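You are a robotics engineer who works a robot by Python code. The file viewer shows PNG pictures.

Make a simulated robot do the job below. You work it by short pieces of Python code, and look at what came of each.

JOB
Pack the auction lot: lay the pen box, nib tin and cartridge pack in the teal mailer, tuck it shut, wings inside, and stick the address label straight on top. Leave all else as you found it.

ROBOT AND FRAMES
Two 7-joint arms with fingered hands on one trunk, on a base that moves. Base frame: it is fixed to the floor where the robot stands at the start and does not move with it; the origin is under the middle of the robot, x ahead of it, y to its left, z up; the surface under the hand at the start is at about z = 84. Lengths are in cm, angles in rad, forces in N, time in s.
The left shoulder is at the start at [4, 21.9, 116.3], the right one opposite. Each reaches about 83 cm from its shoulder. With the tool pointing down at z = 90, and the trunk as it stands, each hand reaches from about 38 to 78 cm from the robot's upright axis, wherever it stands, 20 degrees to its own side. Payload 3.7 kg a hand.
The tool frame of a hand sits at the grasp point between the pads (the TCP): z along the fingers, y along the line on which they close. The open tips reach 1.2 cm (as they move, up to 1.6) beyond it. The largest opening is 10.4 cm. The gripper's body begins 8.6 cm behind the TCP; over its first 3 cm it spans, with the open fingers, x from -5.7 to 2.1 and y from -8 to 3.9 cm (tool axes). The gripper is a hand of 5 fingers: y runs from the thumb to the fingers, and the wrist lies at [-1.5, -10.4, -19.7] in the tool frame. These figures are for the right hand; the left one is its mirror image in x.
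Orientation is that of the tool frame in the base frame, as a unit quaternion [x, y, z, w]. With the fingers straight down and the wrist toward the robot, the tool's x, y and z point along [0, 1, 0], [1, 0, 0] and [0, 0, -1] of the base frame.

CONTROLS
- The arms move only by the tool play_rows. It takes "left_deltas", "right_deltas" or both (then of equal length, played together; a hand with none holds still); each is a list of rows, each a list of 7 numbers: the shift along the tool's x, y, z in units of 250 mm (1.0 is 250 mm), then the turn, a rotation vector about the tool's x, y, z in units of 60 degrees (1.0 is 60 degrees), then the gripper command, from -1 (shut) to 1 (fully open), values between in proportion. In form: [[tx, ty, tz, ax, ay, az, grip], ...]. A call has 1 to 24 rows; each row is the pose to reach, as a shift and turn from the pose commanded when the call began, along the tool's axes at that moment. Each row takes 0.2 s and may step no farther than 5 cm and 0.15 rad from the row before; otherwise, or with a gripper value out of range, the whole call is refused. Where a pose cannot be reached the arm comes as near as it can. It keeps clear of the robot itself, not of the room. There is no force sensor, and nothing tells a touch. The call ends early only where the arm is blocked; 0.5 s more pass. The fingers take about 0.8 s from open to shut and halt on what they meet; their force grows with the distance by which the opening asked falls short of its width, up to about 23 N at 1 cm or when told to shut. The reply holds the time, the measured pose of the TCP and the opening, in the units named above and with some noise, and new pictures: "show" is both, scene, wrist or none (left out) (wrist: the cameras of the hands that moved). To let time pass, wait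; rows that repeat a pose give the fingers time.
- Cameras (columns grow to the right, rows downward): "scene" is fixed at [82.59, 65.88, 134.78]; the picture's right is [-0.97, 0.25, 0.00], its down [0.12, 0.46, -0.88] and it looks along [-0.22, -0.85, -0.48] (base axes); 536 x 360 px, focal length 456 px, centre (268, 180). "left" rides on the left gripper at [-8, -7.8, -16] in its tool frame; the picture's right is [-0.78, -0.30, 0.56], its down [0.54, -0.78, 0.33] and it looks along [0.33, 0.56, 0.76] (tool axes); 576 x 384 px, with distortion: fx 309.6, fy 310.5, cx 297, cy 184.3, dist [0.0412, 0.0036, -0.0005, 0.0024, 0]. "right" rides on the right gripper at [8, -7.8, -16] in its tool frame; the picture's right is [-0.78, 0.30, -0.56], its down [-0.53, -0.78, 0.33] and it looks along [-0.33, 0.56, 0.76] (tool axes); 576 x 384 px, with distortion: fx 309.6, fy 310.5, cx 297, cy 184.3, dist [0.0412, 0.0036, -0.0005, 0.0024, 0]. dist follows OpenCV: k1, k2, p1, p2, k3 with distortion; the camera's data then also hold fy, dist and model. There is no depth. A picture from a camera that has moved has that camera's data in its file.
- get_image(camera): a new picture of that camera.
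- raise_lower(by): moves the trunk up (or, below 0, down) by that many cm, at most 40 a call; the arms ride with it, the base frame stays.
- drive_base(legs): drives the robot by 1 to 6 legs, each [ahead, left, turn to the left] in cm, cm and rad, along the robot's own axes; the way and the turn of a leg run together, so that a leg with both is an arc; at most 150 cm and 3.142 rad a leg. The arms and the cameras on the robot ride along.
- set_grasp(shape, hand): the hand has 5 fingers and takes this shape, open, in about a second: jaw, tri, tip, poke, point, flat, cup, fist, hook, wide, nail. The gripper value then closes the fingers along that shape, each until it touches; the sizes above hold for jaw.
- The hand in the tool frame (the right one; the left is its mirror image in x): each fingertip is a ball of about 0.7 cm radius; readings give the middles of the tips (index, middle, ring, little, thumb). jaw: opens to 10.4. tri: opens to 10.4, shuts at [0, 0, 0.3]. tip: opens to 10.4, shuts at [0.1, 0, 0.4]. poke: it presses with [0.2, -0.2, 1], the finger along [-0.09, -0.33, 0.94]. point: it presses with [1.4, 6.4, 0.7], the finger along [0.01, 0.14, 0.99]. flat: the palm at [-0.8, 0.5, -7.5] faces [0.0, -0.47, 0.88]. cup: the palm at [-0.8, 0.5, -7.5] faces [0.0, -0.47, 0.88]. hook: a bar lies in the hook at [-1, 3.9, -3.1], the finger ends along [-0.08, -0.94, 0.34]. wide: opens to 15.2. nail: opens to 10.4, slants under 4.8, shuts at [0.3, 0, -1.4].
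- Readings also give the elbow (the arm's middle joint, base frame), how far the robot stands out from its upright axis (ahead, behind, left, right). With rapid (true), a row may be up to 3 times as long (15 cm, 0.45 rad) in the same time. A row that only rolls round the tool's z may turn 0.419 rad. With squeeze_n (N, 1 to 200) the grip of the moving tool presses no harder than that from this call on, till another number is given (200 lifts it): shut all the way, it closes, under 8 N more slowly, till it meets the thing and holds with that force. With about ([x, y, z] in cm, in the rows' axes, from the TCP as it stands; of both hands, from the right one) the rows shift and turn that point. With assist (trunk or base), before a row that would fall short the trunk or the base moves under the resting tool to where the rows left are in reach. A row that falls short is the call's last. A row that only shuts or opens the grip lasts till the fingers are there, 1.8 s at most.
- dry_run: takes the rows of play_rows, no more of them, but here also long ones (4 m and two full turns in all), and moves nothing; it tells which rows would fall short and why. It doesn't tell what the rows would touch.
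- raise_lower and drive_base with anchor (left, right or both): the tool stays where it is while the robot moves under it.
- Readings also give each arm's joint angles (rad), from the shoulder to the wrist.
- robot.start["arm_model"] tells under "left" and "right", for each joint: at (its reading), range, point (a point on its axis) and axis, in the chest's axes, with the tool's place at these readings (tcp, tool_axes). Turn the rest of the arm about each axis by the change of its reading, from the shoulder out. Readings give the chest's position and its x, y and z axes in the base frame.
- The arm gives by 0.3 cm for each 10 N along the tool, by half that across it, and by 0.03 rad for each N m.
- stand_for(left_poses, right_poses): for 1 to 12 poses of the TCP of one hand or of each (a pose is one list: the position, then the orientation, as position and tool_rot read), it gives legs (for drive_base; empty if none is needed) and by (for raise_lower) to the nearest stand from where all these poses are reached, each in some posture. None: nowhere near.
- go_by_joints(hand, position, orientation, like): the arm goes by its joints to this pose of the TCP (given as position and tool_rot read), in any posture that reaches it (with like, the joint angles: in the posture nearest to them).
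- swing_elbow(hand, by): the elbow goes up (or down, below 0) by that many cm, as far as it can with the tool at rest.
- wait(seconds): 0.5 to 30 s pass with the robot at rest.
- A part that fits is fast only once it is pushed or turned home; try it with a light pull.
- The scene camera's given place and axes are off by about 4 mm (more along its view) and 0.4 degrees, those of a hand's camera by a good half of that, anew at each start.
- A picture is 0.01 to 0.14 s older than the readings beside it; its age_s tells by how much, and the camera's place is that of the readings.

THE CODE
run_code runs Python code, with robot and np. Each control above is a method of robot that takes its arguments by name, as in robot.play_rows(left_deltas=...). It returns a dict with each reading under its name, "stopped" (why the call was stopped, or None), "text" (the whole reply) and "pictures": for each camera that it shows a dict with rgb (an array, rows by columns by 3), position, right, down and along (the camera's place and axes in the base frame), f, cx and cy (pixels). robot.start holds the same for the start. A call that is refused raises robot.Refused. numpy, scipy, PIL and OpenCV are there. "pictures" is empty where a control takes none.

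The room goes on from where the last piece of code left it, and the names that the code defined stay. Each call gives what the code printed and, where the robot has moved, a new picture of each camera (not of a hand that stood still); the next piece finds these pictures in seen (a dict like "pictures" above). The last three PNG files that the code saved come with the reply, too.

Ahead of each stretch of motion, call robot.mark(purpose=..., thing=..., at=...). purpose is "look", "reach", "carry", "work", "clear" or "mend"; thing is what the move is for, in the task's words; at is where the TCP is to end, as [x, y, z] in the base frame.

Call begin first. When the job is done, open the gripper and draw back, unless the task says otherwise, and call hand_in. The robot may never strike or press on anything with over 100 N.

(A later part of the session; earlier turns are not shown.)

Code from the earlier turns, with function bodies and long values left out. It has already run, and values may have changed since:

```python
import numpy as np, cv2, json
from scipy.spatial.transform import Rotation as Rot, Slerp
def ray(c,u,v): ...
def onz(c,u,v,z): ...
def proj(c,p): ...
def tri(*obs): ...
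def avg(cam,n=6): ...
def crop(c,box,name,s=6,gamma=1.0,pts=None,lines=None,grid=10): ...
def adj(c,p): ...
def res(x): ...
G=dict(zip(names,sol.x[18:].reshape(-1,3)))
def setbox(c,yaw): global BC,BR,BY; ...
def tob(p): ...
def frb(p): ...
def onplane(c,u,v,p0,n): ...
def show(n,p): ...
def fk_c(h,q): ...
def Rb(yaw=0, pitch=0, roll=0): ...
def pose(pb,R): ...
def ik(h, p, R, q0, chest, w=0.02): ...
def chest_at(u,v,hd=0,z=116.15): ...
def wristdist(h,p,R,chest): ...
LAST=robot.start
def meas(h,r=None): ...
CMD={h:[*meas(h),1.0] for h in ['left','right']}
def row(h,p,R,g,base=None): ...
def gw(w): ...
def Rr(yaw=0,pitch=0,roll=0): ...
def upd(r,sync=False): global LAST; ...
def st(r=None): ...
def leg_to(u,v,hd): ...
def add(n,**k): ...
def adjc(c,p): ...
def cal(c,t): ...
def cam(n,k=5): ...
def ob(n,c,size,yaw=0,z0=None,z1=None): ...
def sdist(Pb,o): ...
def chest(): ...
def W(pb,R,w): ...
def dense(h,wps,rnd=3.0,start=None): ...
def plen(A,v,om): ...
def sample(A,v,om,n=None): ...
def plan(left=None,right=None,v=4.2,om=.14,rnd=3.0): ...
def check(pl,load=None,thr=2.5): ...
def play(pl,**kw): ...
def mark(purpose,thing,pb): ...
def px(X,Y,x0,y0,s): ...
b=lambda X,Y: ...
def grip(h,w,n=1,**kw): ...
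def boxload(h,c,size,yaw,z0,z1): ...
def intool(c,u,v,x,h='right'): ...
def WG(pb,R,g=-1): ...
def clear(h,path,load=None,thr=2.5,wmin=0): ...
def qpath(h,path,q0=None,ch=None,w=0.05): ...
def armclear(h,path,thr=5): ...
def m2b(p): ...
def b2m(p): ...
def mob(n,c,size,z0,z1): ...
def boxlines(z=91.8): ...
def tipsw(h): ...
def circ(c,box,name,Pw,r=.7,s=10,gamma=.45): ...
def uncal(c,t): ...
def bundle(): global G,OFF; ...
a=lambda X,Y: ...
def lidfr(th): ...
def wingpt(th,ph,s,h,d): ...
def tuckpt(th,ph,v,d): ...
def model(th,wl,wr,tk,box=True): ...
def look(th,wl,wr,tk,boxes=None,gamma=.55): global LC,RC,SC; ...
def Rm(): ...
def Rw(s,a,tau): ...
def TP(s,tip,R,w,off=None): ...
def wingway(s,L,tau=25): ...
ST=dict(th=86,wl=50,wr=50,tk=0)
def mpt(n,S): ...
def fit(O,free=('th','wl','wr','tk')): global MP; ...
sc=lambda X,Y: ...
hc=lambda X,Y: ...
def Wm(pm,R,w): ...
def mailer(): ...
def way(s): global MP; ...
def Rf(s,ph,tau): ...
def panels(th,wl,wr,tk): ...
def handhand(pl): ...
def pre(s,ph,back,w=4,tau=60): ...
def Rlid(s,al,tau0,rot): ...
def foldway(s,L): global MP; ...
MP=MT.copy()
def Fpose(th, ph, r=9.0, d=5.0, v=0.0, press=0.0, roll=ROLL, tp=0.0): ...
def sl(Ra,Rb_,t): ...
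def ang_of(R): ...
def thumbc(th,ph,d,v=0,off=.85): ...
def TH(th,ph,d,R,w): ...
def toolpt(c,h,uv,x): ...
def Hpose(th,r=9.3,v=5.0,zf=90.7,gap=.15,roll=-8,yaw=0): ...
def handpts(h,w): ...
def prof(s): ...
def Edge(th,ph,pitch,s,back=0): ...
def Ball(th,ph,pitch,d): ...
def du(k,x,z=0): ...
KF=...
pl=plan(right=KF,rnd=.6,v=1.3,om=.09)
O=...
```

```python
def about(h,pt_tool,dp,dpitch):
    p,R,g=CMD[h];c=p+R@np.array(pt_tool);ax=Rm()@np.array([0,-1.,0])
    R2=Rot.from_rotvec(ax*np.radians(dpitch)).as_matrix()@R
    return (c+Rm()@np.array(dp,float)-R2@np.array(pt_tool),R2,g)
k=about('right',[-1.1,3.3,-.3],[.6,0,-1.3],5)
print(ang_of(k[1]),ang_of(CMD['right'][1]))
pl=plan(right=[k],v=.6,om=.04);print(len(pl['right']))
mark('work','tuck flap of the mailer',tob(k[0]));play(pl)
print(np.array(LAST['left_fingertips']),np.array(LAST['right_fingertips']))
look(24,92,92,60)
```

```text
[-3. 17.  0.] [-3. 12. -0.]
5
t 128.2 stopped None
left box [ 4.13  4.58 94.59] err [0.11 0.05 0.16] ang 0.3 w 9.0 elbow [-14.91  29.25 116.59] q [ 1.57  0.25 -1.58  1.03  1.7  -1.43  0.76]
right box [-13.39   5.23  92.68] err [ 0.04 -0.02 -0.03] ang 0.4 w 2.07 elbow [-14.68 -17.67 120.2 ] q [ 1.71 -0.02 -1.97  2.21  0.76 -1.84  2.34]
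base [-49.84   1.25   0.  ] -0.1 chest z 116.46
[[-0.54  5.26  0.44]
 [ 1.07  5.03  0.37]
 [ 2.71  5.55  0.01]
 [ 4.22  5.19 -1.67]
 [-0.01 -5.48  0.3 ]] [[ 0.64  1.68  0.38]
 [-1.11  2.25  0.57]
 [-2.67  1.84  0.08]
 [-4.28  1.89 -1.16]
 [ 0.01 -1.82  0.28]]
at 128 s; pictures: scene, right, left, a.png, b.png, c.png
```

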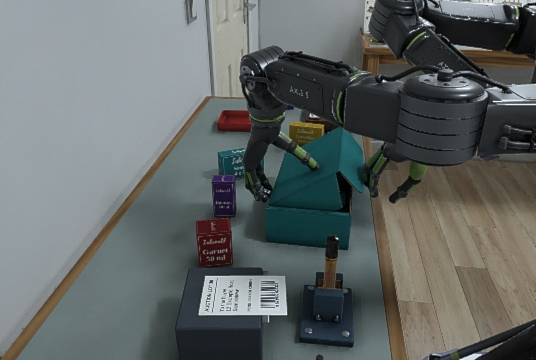

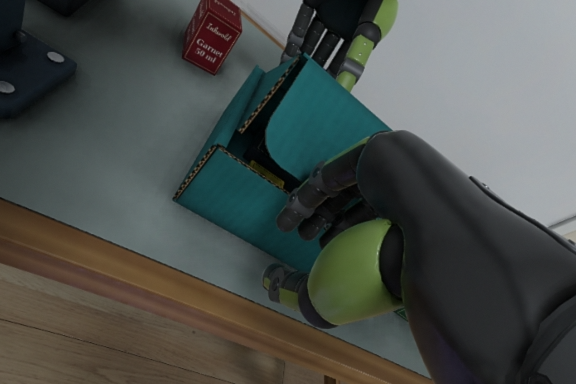

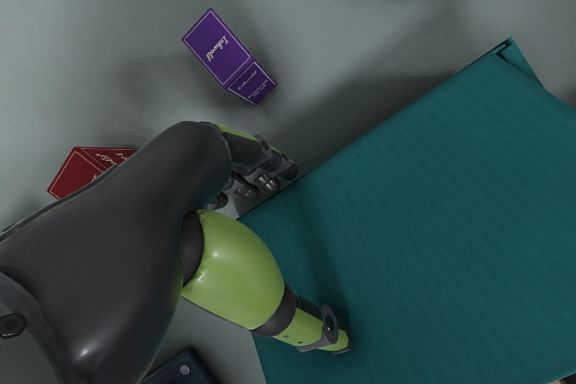

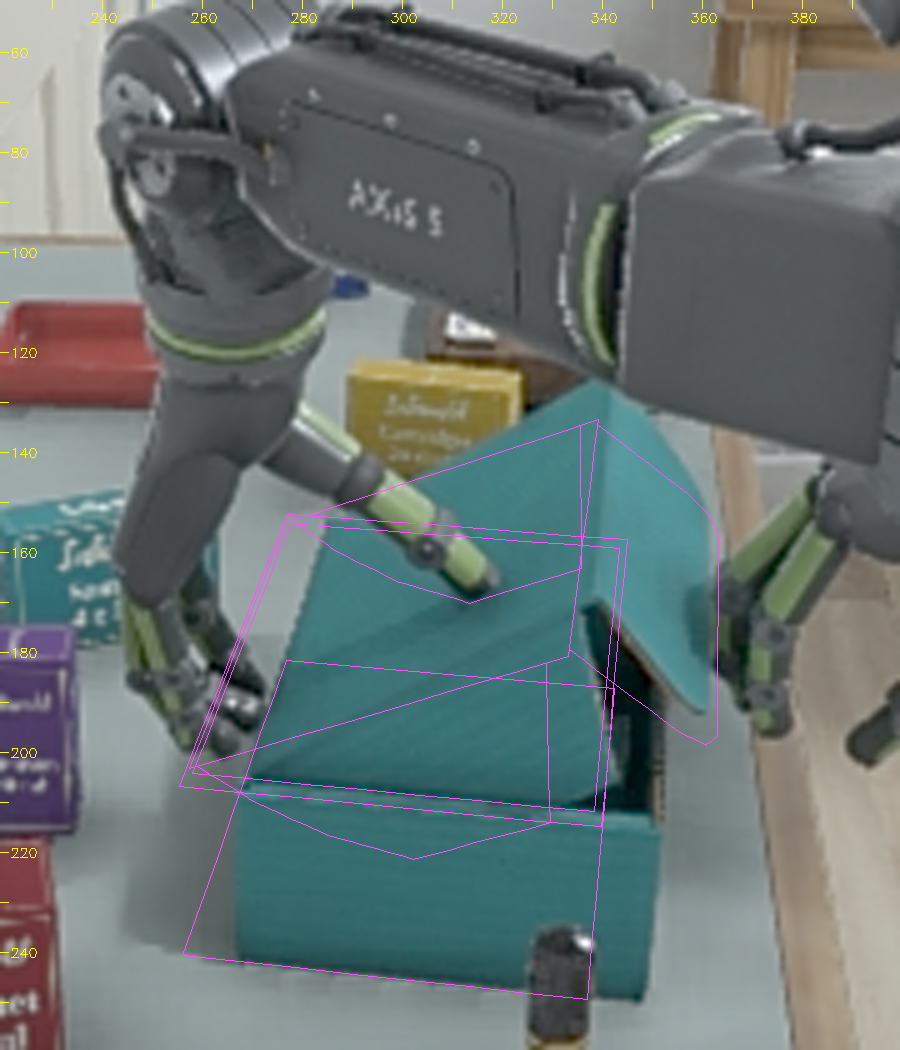

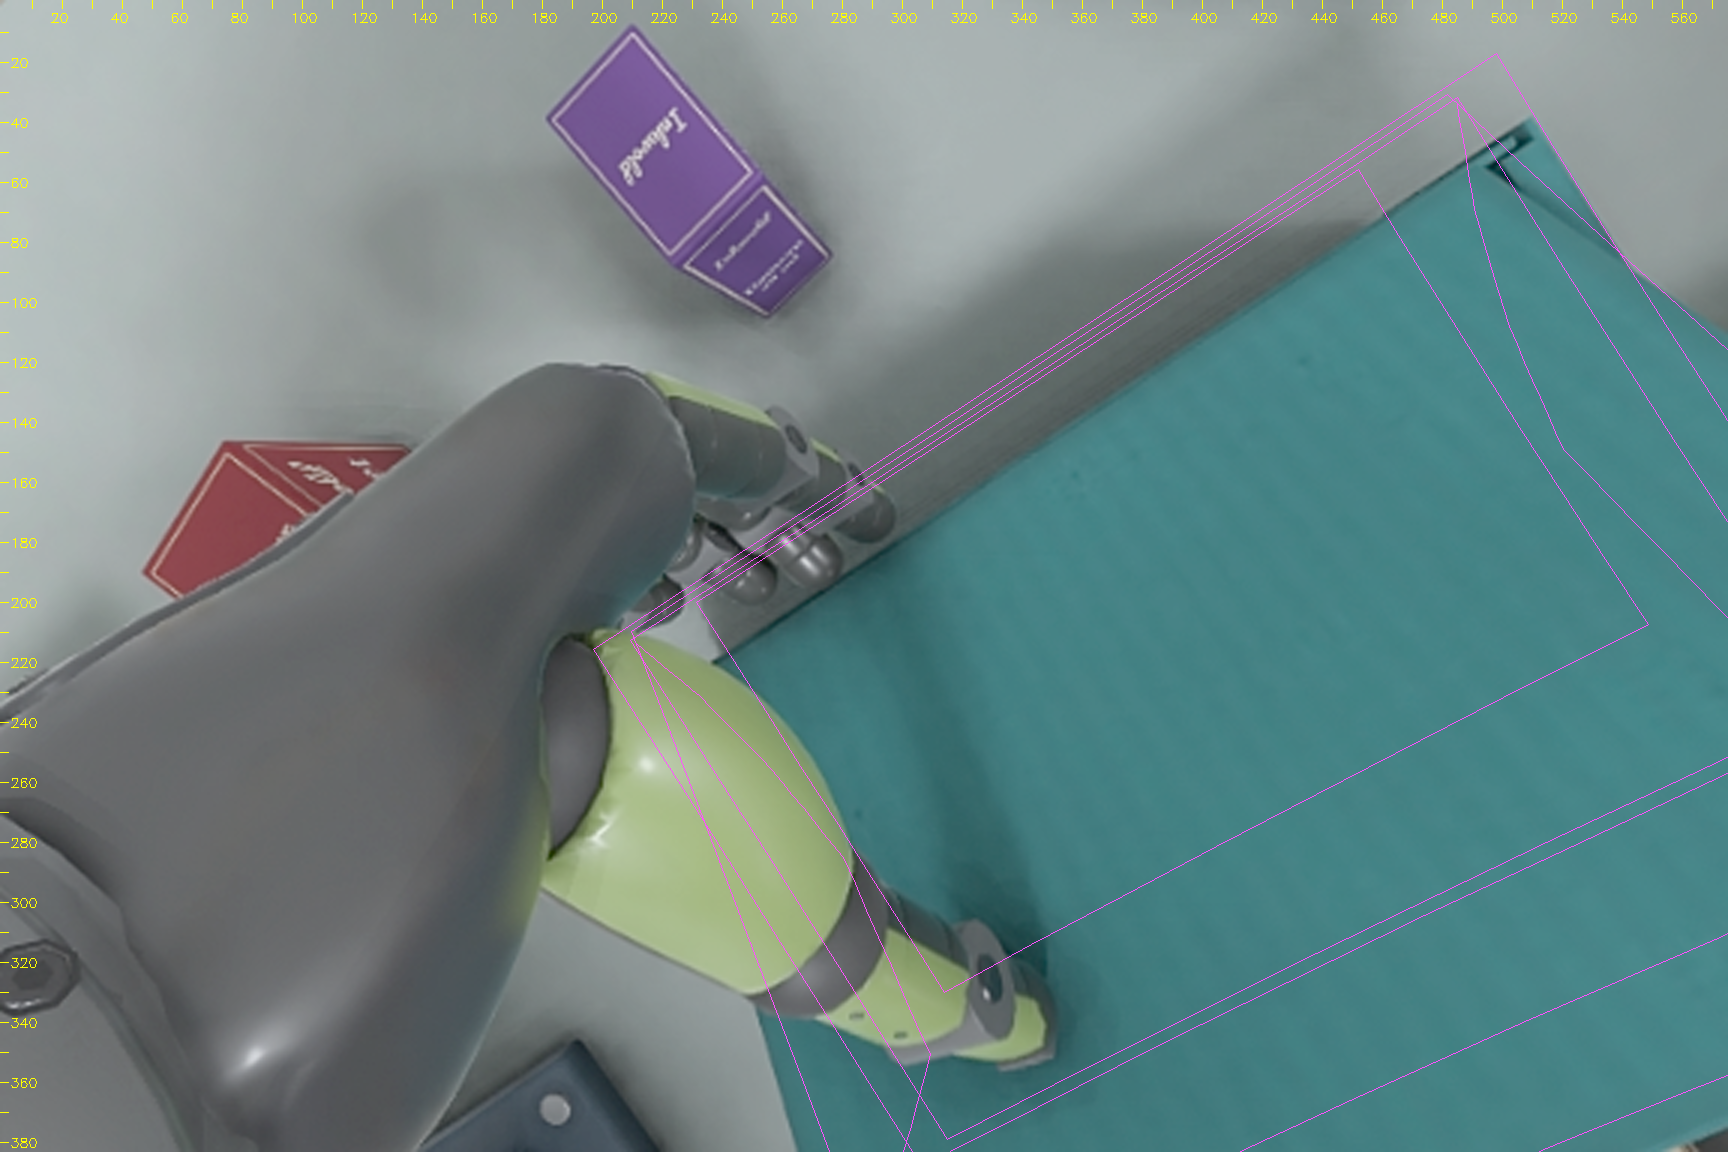

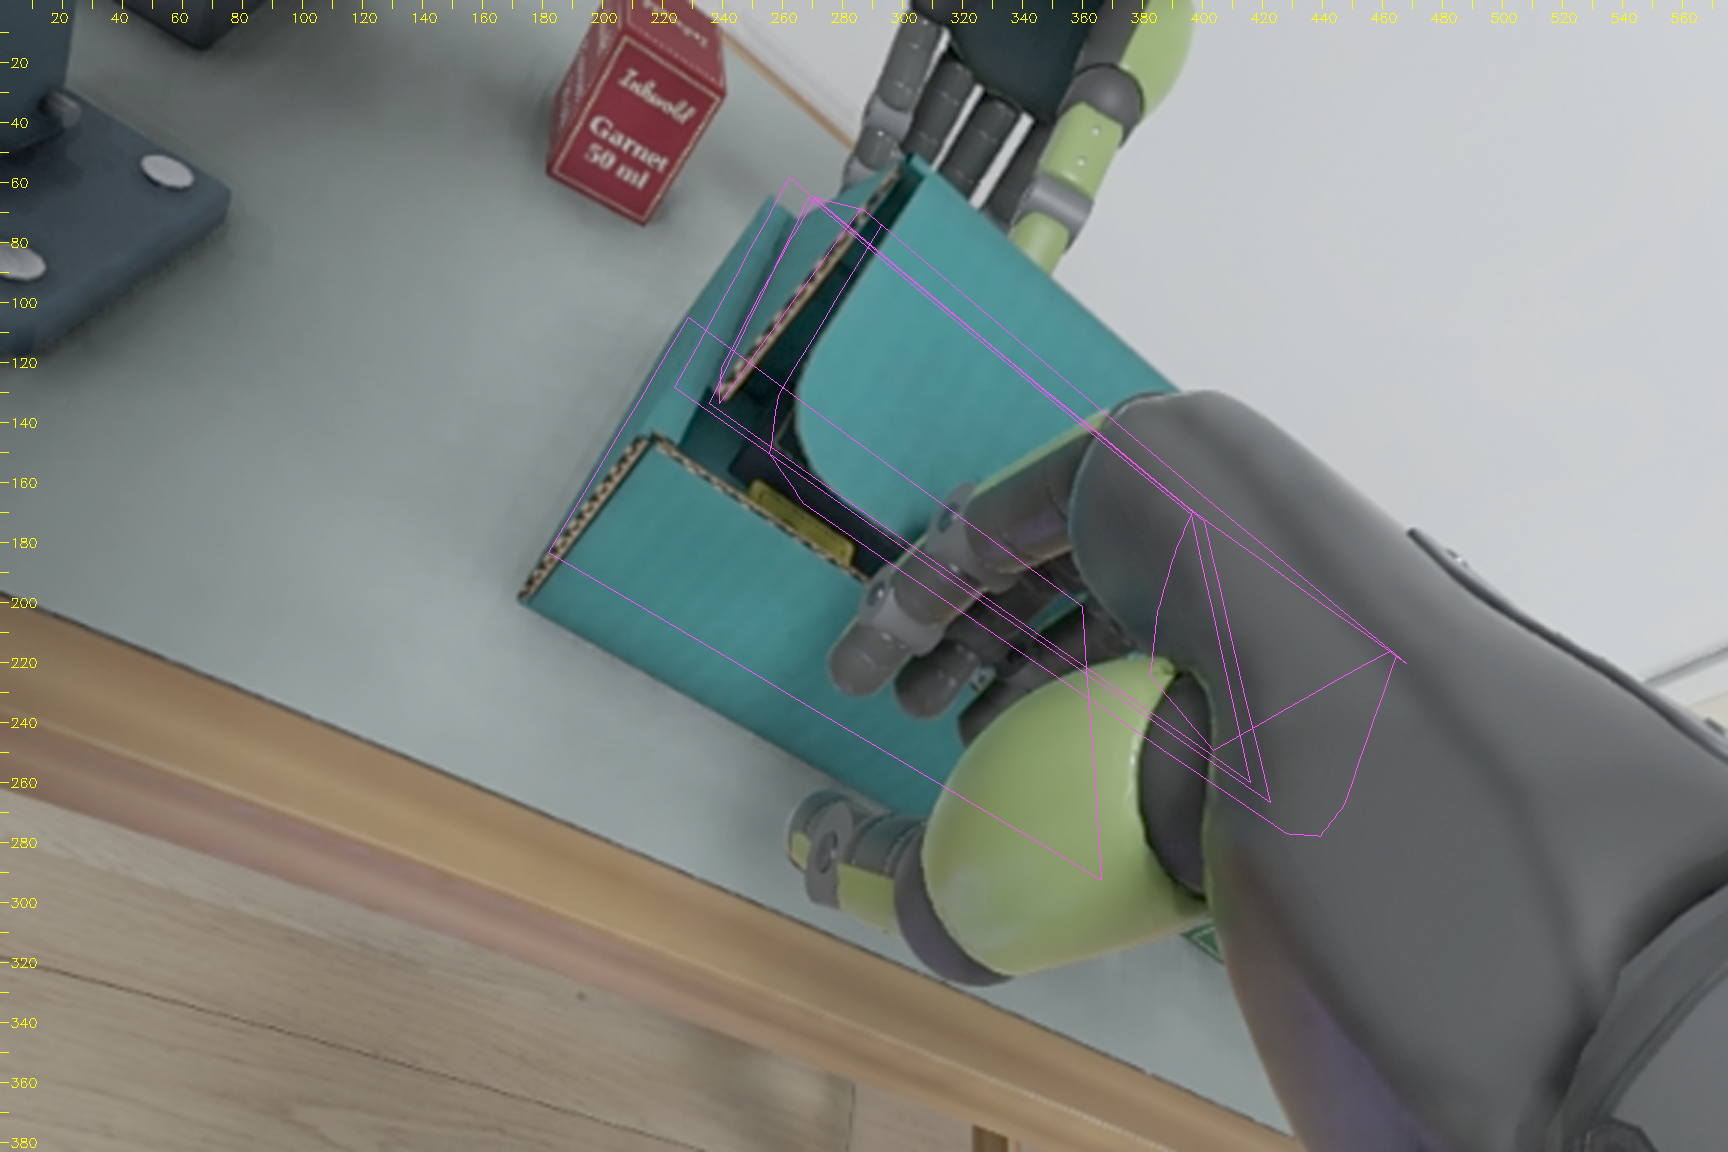

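```python
ST.update(th=33,tk=80);MP=np.array([-.6,-.5,-2.5])
O=[(SC,'LBt',sc(240,785)),(SC,'LBb',sc(237,955)),(SC,'LFb',sc(641,1000)),(SC,'lidL',sc(588,602)),
(RC,'LBt',hc(775,195)),(RC,'LFb',hc(519,598)),(RC,'LFt',hc(648,433)),(RC,'lidL',hc(905,160)),(LC,'RBt',hc(1533,118))]
fit(O,free=('th',))
for c,uv in [(RC,hc(850,510)),(RC,hc(890,535)),(SC,sc(712,690))]:
    o,d=ray(c,*uv);o2=b2m(tob(o));d2=b2m(tob(o+d))-o2
    print('ray',[(o2+d2*(z-o2[2])/d2[2]).round(2).tolist() for z in (94.5,95.5)])
for ph in (75,80,85): print(ph,tuckpt(ST['th'],ph,0,6.6))
look(ST['th'],92,92,82)
print(np.array([b2m(tob(x)) for x in tipsw('left')]));print(np.array([b2m(tob(x)) for x in tipsw('right')]))
```

```text
MP [-0.44 -0.28 -1.93] {'th': np.float64(32.9), 'wl': 92, 'wr': 92, 'tk': 80} cost 3.7
ray [[-9.35, 7.56, 94.5], [-10.74, 8.08, 95.5]]
ray [[-9.28, 6.44, 94.5], [-10.67, 7.07, 95.5]]
ray [[-9.12, 6.19, 94.5], [-9.02, 7.99, 95.5]]
75 [-9.72  0.   95.35]
80 [-9.32  0.   94.94]
85 [-8.88  0.   94.57]
[[ 8.38  3.94 91.24]
 [ 8.2   5.55 91.14]
 [ 8.79  7.18 90.81]
 [ 9.46  8.96 92.07]
 [-0.17  5.45 97.59]]
[[-11.4    5.68  92.82]
 [-10.84   3.91  92.81]
 [-11.4    2.37  93.15]
 [-11.76   0.76  94.35]
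 [-14.79   5.11  91.87]]
at 129 s; pictures: a.png, b.png, c.png
```

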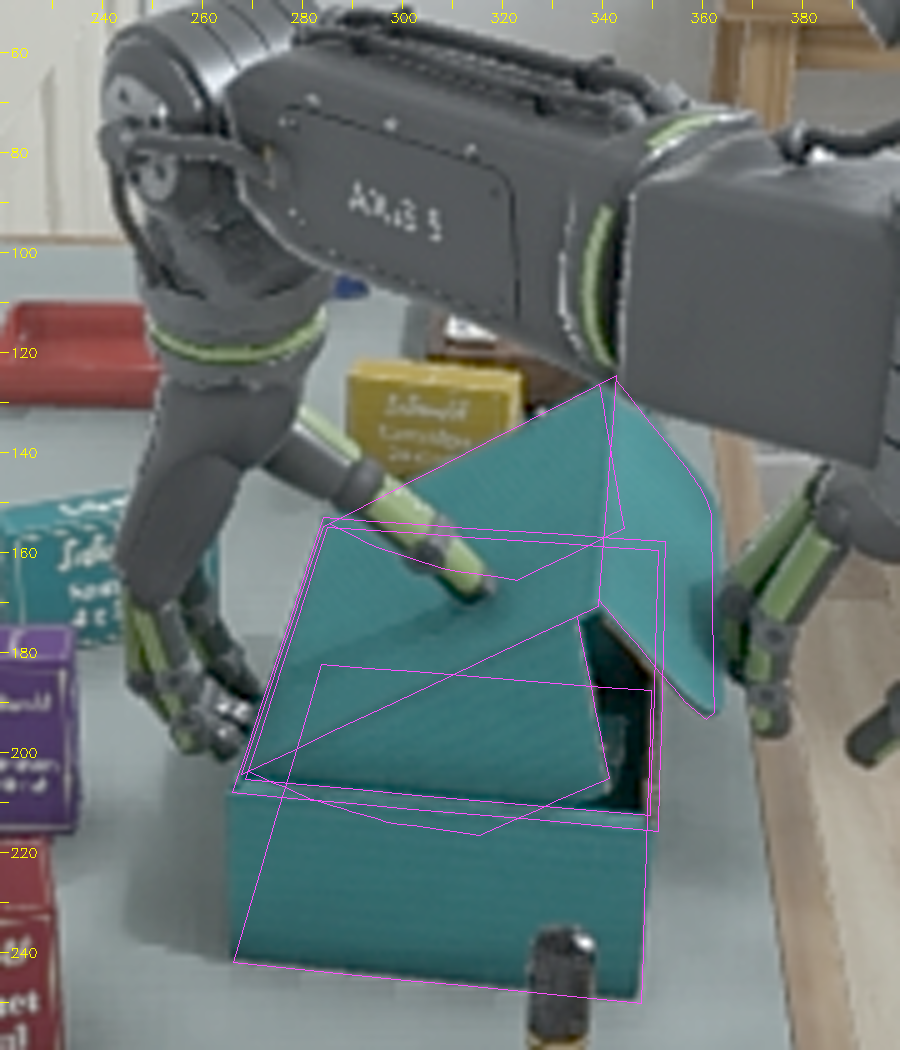

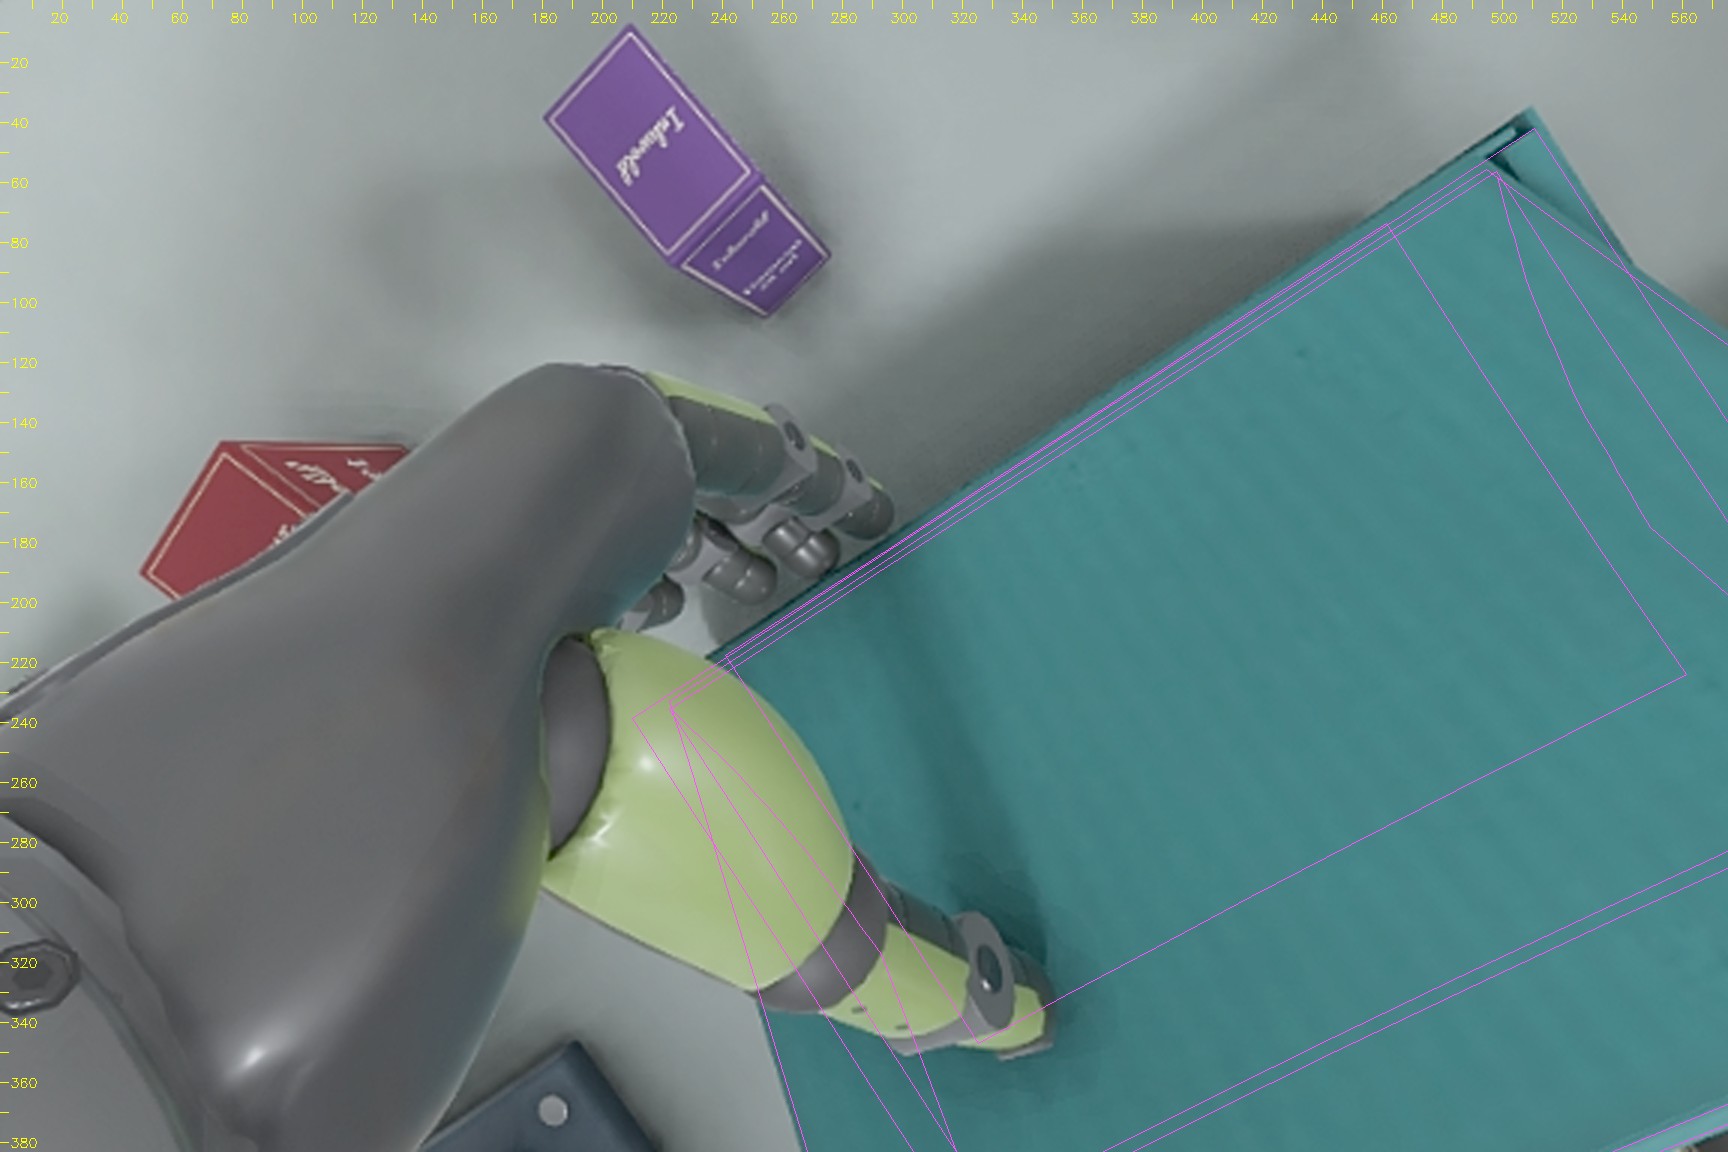

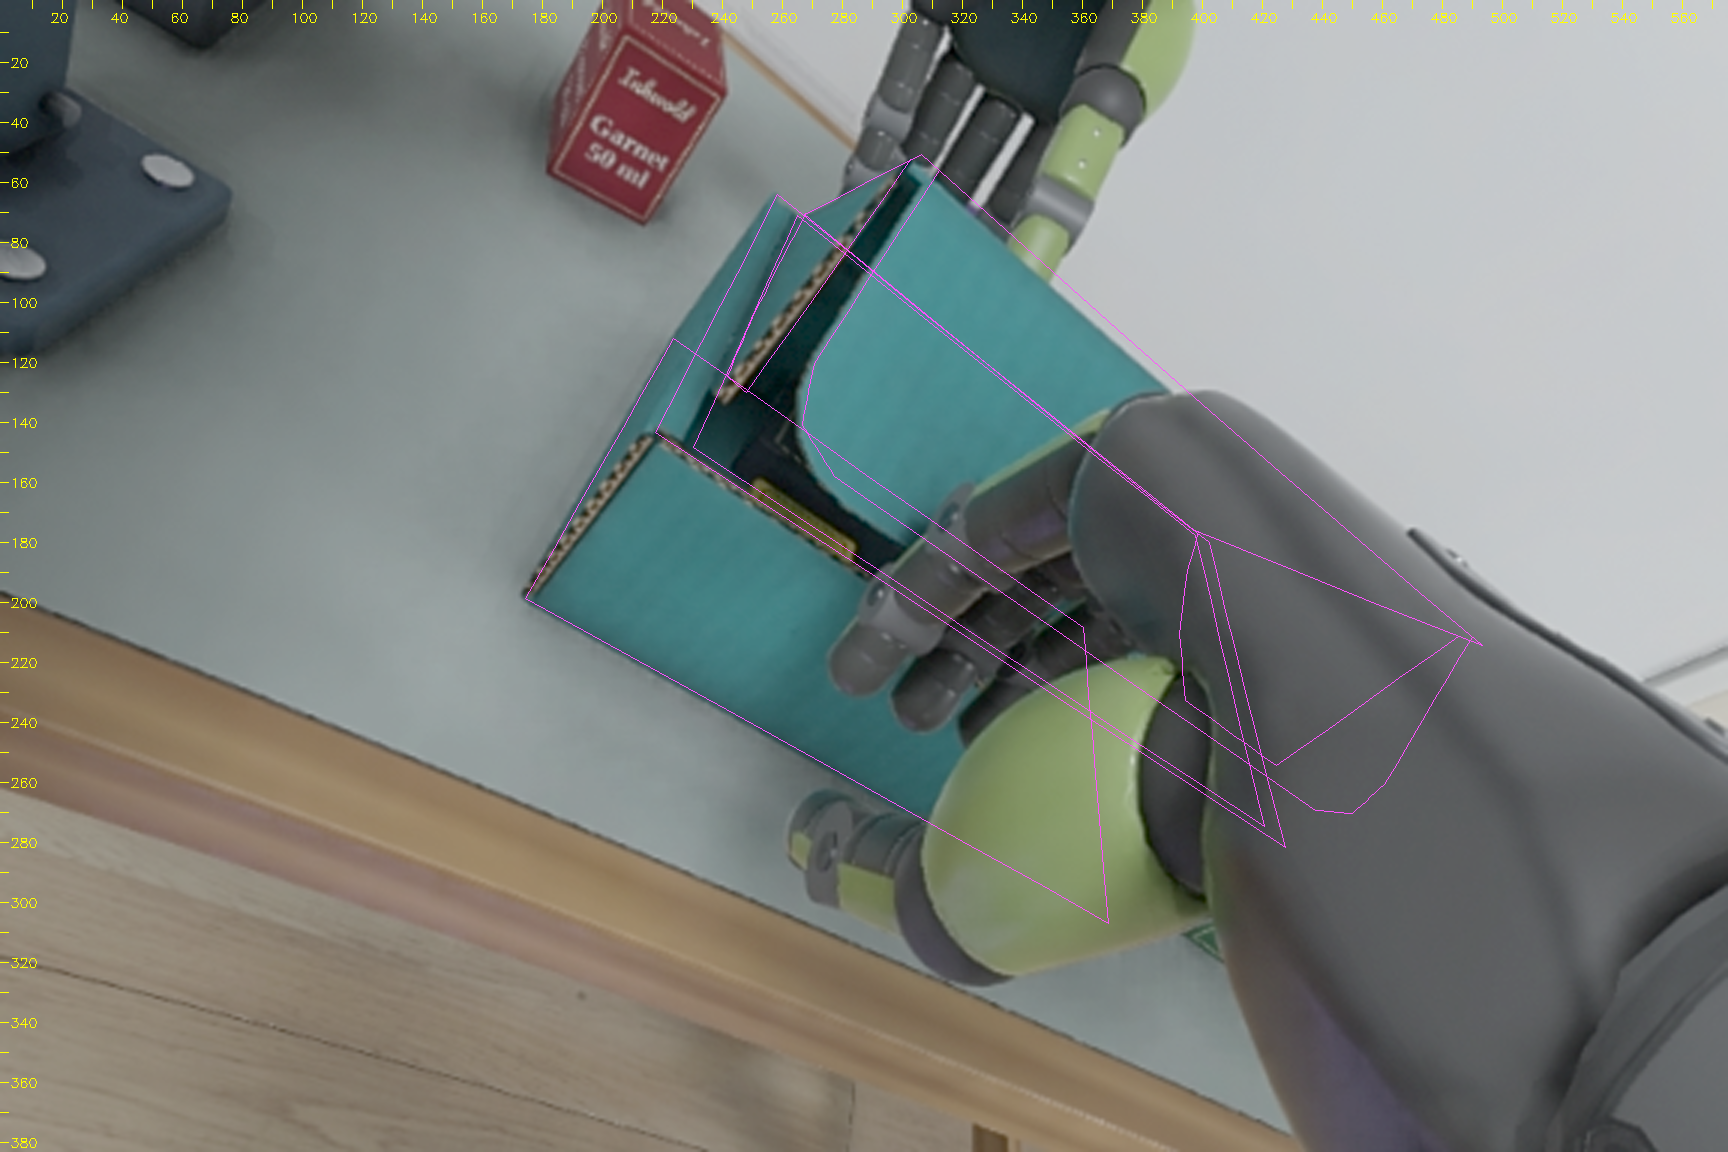

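```python
for z in (85.4,85.8,86.2):
    print(z,[b2m(tob(onz(RC,*uv,z))).round(2).tolist() for uv in [hc(757,478),hc(857,543)]])
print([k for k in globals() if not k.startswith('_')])
print(list(G))
crop(RC,(230,130,330,210),'a.png',s=12,gamma=.45)
```

```text
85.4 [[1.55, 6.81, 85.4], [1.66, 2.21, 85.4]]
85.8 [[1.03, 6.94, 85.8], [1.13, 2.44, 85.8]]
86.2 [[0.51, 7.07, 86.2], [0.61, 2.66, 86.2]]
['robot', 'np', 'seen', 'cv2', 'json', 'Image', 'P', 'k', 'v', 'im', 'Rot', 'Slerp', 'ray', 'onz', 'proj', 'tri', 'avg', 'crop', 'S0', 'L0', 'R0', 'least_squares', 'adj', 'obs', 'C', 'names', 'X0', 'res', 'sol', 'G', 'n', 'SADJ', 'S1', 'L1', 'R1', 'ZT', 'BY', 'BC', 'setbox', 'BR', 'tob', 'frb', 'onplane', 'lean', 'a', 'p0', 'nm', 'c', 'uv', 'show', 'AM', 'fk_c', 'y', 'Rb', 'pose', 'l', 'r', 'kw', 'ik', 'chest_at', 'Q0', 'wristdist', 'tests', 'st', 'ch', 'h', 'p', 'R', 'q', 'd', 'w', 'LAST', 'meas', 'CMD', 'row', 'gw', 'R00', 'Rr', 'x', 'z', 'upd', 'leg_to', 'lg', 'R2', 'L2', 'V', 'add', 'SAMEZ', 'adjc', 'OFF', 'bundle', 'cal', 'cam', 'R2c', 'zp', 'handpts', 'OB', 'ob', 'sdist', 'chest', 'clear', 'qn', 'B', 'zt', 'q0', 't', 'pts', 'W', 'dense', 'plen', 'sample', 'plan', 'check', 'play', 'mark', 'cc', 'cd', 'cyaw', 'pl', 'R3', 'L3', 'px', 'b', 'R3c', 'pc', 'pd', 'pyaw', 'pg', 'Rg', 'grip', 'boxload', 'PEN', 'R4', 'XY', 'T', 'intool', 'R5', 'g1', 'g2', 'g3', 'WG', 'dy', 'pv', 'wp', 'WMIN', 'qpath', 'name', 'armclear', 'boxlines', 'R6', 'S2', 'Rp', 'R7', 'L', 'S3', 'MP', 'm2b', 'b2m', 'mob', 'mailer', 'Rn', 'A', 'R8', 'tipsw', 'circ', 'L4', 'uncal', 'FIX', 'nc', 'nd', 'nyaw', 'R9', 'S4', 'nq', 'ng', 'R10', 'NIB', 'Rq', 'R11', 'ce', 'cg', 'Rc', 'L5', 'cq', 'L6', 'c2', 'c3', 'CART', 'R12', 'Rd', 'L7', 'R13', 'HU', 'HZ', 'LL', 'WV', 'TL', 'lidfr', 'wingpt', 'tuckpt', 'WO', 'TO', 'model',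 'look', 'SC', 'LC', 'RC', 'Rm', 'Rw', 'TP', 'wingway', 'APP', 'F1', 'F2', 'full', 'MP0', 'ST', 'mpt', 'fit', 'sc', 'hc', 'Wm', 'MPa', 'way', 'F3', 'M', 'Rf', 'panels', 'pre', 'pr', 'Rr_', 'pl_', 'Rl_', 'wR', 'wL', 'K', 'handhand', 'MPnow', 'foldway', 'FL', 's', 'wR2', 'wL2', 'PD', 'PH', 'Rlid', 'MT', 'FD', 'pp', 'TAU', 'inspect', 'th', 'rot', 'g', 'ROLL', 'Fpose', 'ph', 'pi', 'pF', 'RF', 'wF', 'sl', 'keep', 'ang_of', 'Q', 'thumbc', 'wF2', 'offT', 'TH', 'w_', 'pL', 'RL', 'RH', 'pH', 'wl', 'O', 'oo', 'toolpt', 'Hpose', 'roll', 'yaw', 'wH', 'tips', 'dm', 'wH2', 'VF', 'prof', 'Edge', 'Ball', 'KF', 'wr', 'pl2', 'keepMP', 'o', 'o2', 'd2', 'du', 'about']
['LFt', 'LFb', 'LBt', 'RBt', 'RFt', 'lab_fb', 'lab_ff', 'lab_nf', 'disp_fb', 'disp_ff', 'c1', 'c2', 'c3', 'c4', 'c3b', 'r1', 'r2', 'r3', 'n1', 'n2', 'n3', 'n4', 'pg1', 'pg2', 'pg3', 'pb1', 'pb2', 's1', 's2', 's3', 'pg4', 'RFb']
at 129 s; pictures: a.png
```

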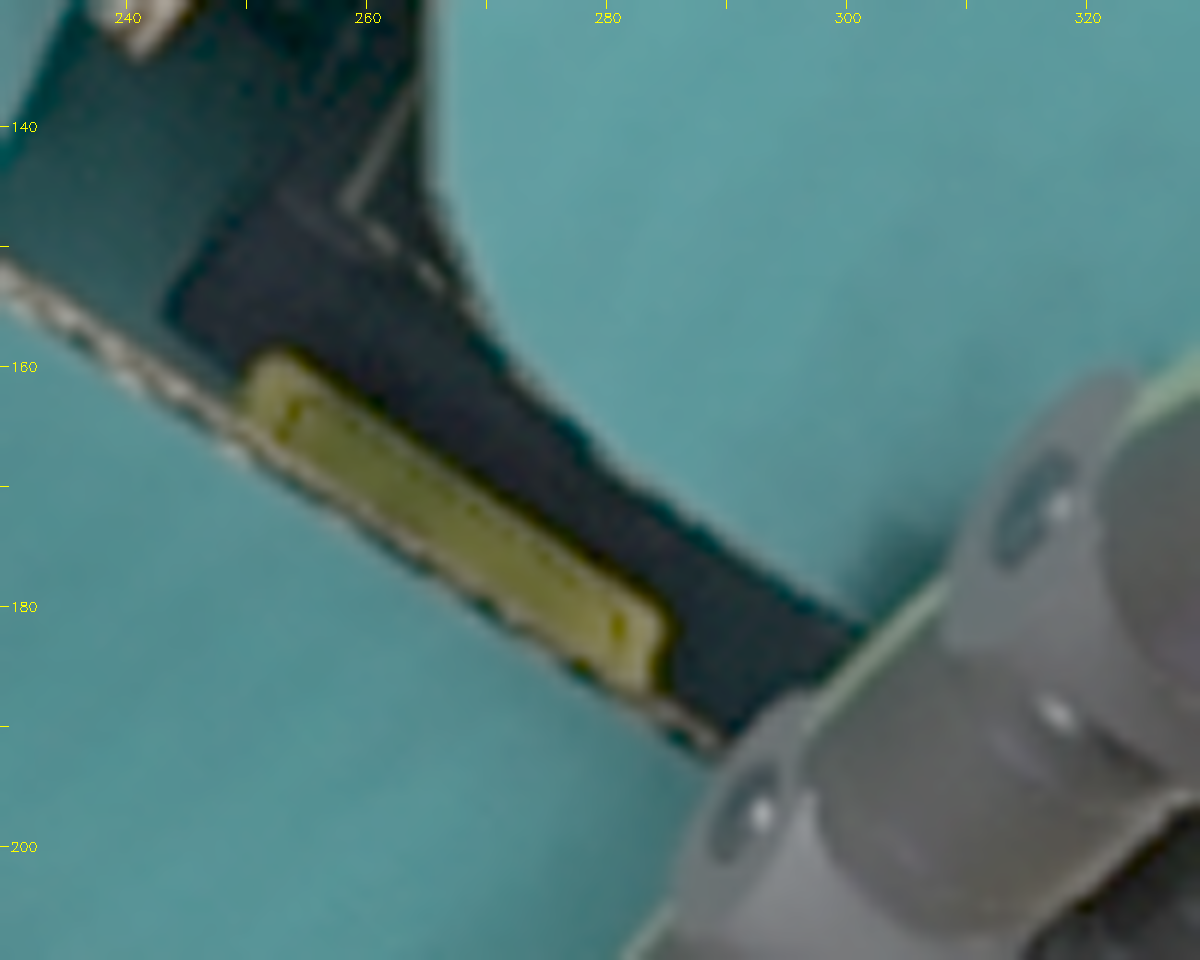

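```python
for n in ['CART','NIB','PEN']:
    print(n, np.ptp(np.array(globals()[n])[:,:3],axis=0).round(2), np.array(globals()[n])[0])
for ks in (['c1','c2','c3','c4','c3b'],['n1','n2','n3','n4']):
    P_=[tob(G[k]) for k in ks];print([p.round(2).tolist() for p in P_],[round(float(np.linalg.norm(P_[i]-P_[(i+1)%4])),2) for i in range(4)])
```

```text
CART [7.93 4.4  1.89] [-3.19  1.88  1.16  0.  ]
NIB [6.36 4.11 1.58] [ 2.95 -2.31  1.07  0.  ]
PEN [16.48  4.98  2.05] [ 7.46 -2.89  1.53  0.  ]
[[36.38, 23.84, 85.62], [29.25, 20.65, 85.58], [27.52, 24.54, 85.62], [34.61, 27.81, 85.63], [27.73, 24.63, 84.46]] [7.81, 4.26, 7.81, 4.35]
[[24.47, -30.38, 85.41], [25.16, -34.29, 85.51], [18.34, -31.91, 85.36], [19.2, -35.7, 85.41]] [3.98, 7.23, 3.89, 7.48]
at 129 s; pictures: none, as the robot has not moved
```

```python
mailer();panels(32,92,92,80)
KF=[Edge(31.5,90,27,1.7),Ball(31.5,103,37,5.9),Ball(31,117,44,4.7)]
for k in KF: print(b2m(tob(k[0])), b2m(tob(k[0]+k[1]@[-1.1,1.65,.43])))
pl=plan(right=KF,rnd=.6,v=1.0,om=.08);check(pl,thr=1.5);handhand({'left':[CMD['left']]*len(pl['right']),'right':pl['right']})
print(qpath('right',pl['right']).round(2))
```

```text
[-11.34   5.1   92.02] [-9.67  4.   92.38]
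[-9.27  5.1  93.5 ] [-7.69  4.   94.15]
[-7.74  5.1  93.9 ] [-6.25  4.   94.74]
rows 9
right clear {'tuck': (-0.9, 4), 'front': (0.7, 8)}
every row is in reach
right 
hand-hand (np.float64(5.1), 8)
[[  1.71  -0.03  -1.99   2.21   0.72  -1.84   2.35   0.    31.1  -14.5  -17.55 120.2 ]
 [  1.71  -0.05  -2.04   2.2    0.66  -1.86   2.38   0.    31.29 -14.55 -16.85 120.02]
 [  1.7   -0.08  -2.09   2.19   0.6   -1.89   2.41   0.    31.6  -14.62 -16.05 119.75]
 [  1.71  -0.1   -2.12   2.18   0.56  -1.92   2.42   0.    31.84 -14.71 -15.46 119.83]
 [  1.72  -0.12  -2.15   2.17   0.53  -1.95   2.44   0.    32.1  -14.81 -14.94 119.97]
 [  1.73  -0.14  -2.18   2.16   0.5   -1.98   2.46   0.    32.42 -14.95 -14.33 120.22]
 [  1.77  -0.19  -2.25   2.14   0.51  -1.98   2.54   0.    32.98 -15.51 -12.62 121.44]
 [  1.8   -0.24  -2.3    2.12   0.53  -1.98   2.6    0.    33.45 -15.99 -11.32 122.15]
 [  1.81  -0.26  -2.32   2.11   0.53  -1.98   2.62   0.    33.66 -16.22 -10.75 122.42]]
at 129 s; pictures: scene
```

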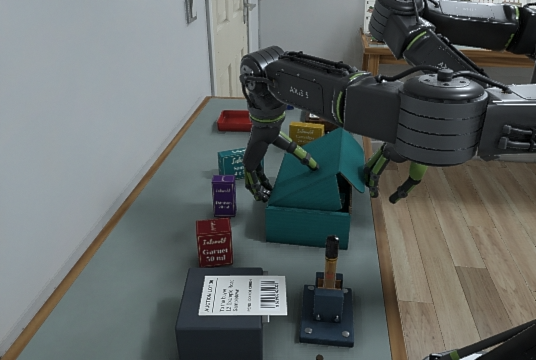

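```python
KF=[Edge(31.5,90,26,1.5),Ball(31.5,103,35,5.9),Ball(31,116,41,4.8)]
pl=plan(right=KF+[Ball(21,110,41,4.1)],rnd=.6,v=1.0,om=.08);check(pl,thr=1.5)
pl=plan(right=KF,rnd=.6,v=1.0,om=.08)
mark('work','tuck flap of the mailer',tob(KF[-1][0]));play(pl)
print(np.array([b2m(tob(x)) for x in tipsw('left')]));print(np.array([b2m(tob(x)) for x in tipsw('right')]))
look(31,92,92,113)
```

```text
rows 10
right clear {'tuck': (-1.0, 8), 'front': (0.6, 9)}
every row is in reach
right 
t 130.8 stopped None
left box [ 4.3   4.64 94.66] err [0.27 0.11 0.23] ang 0.3 w 9.08 elbow [-14.92  29.03 116.59] q [ 1.58  0.24 -1.6   1.02  1.72 -1.42  0.75]
right box [-8.31  5.05 94.  ] err [-0.18 -0.04  0.1 ] ang 0.4 w 2.05 elbow [-14.71 -14.21 119.37] q [ 1.7  -0.14 -2.21  2.13  0.42 -2.02  2.44]
base [-49.84   1.25   0.  ] -0.1 chest z 116.55
[[ 8.77  3.94 91.26]
 [ 8.85  5.57 91.03]
 [ 8.95  7.24 90.88]
 [ 9.62  9.03 92.14]
 [ 0.1   5.46 97.52]]
[[-6.33  5.8  94.99]
 [-6.32  4.04 94.98]
 [-6.66  2.37 95.21]
 [-7.37  0.79 96.14]
 [-9.24  5.05 92.59]]
at 131 s; pictures: scene, right, a.png, b.png, c.png
```

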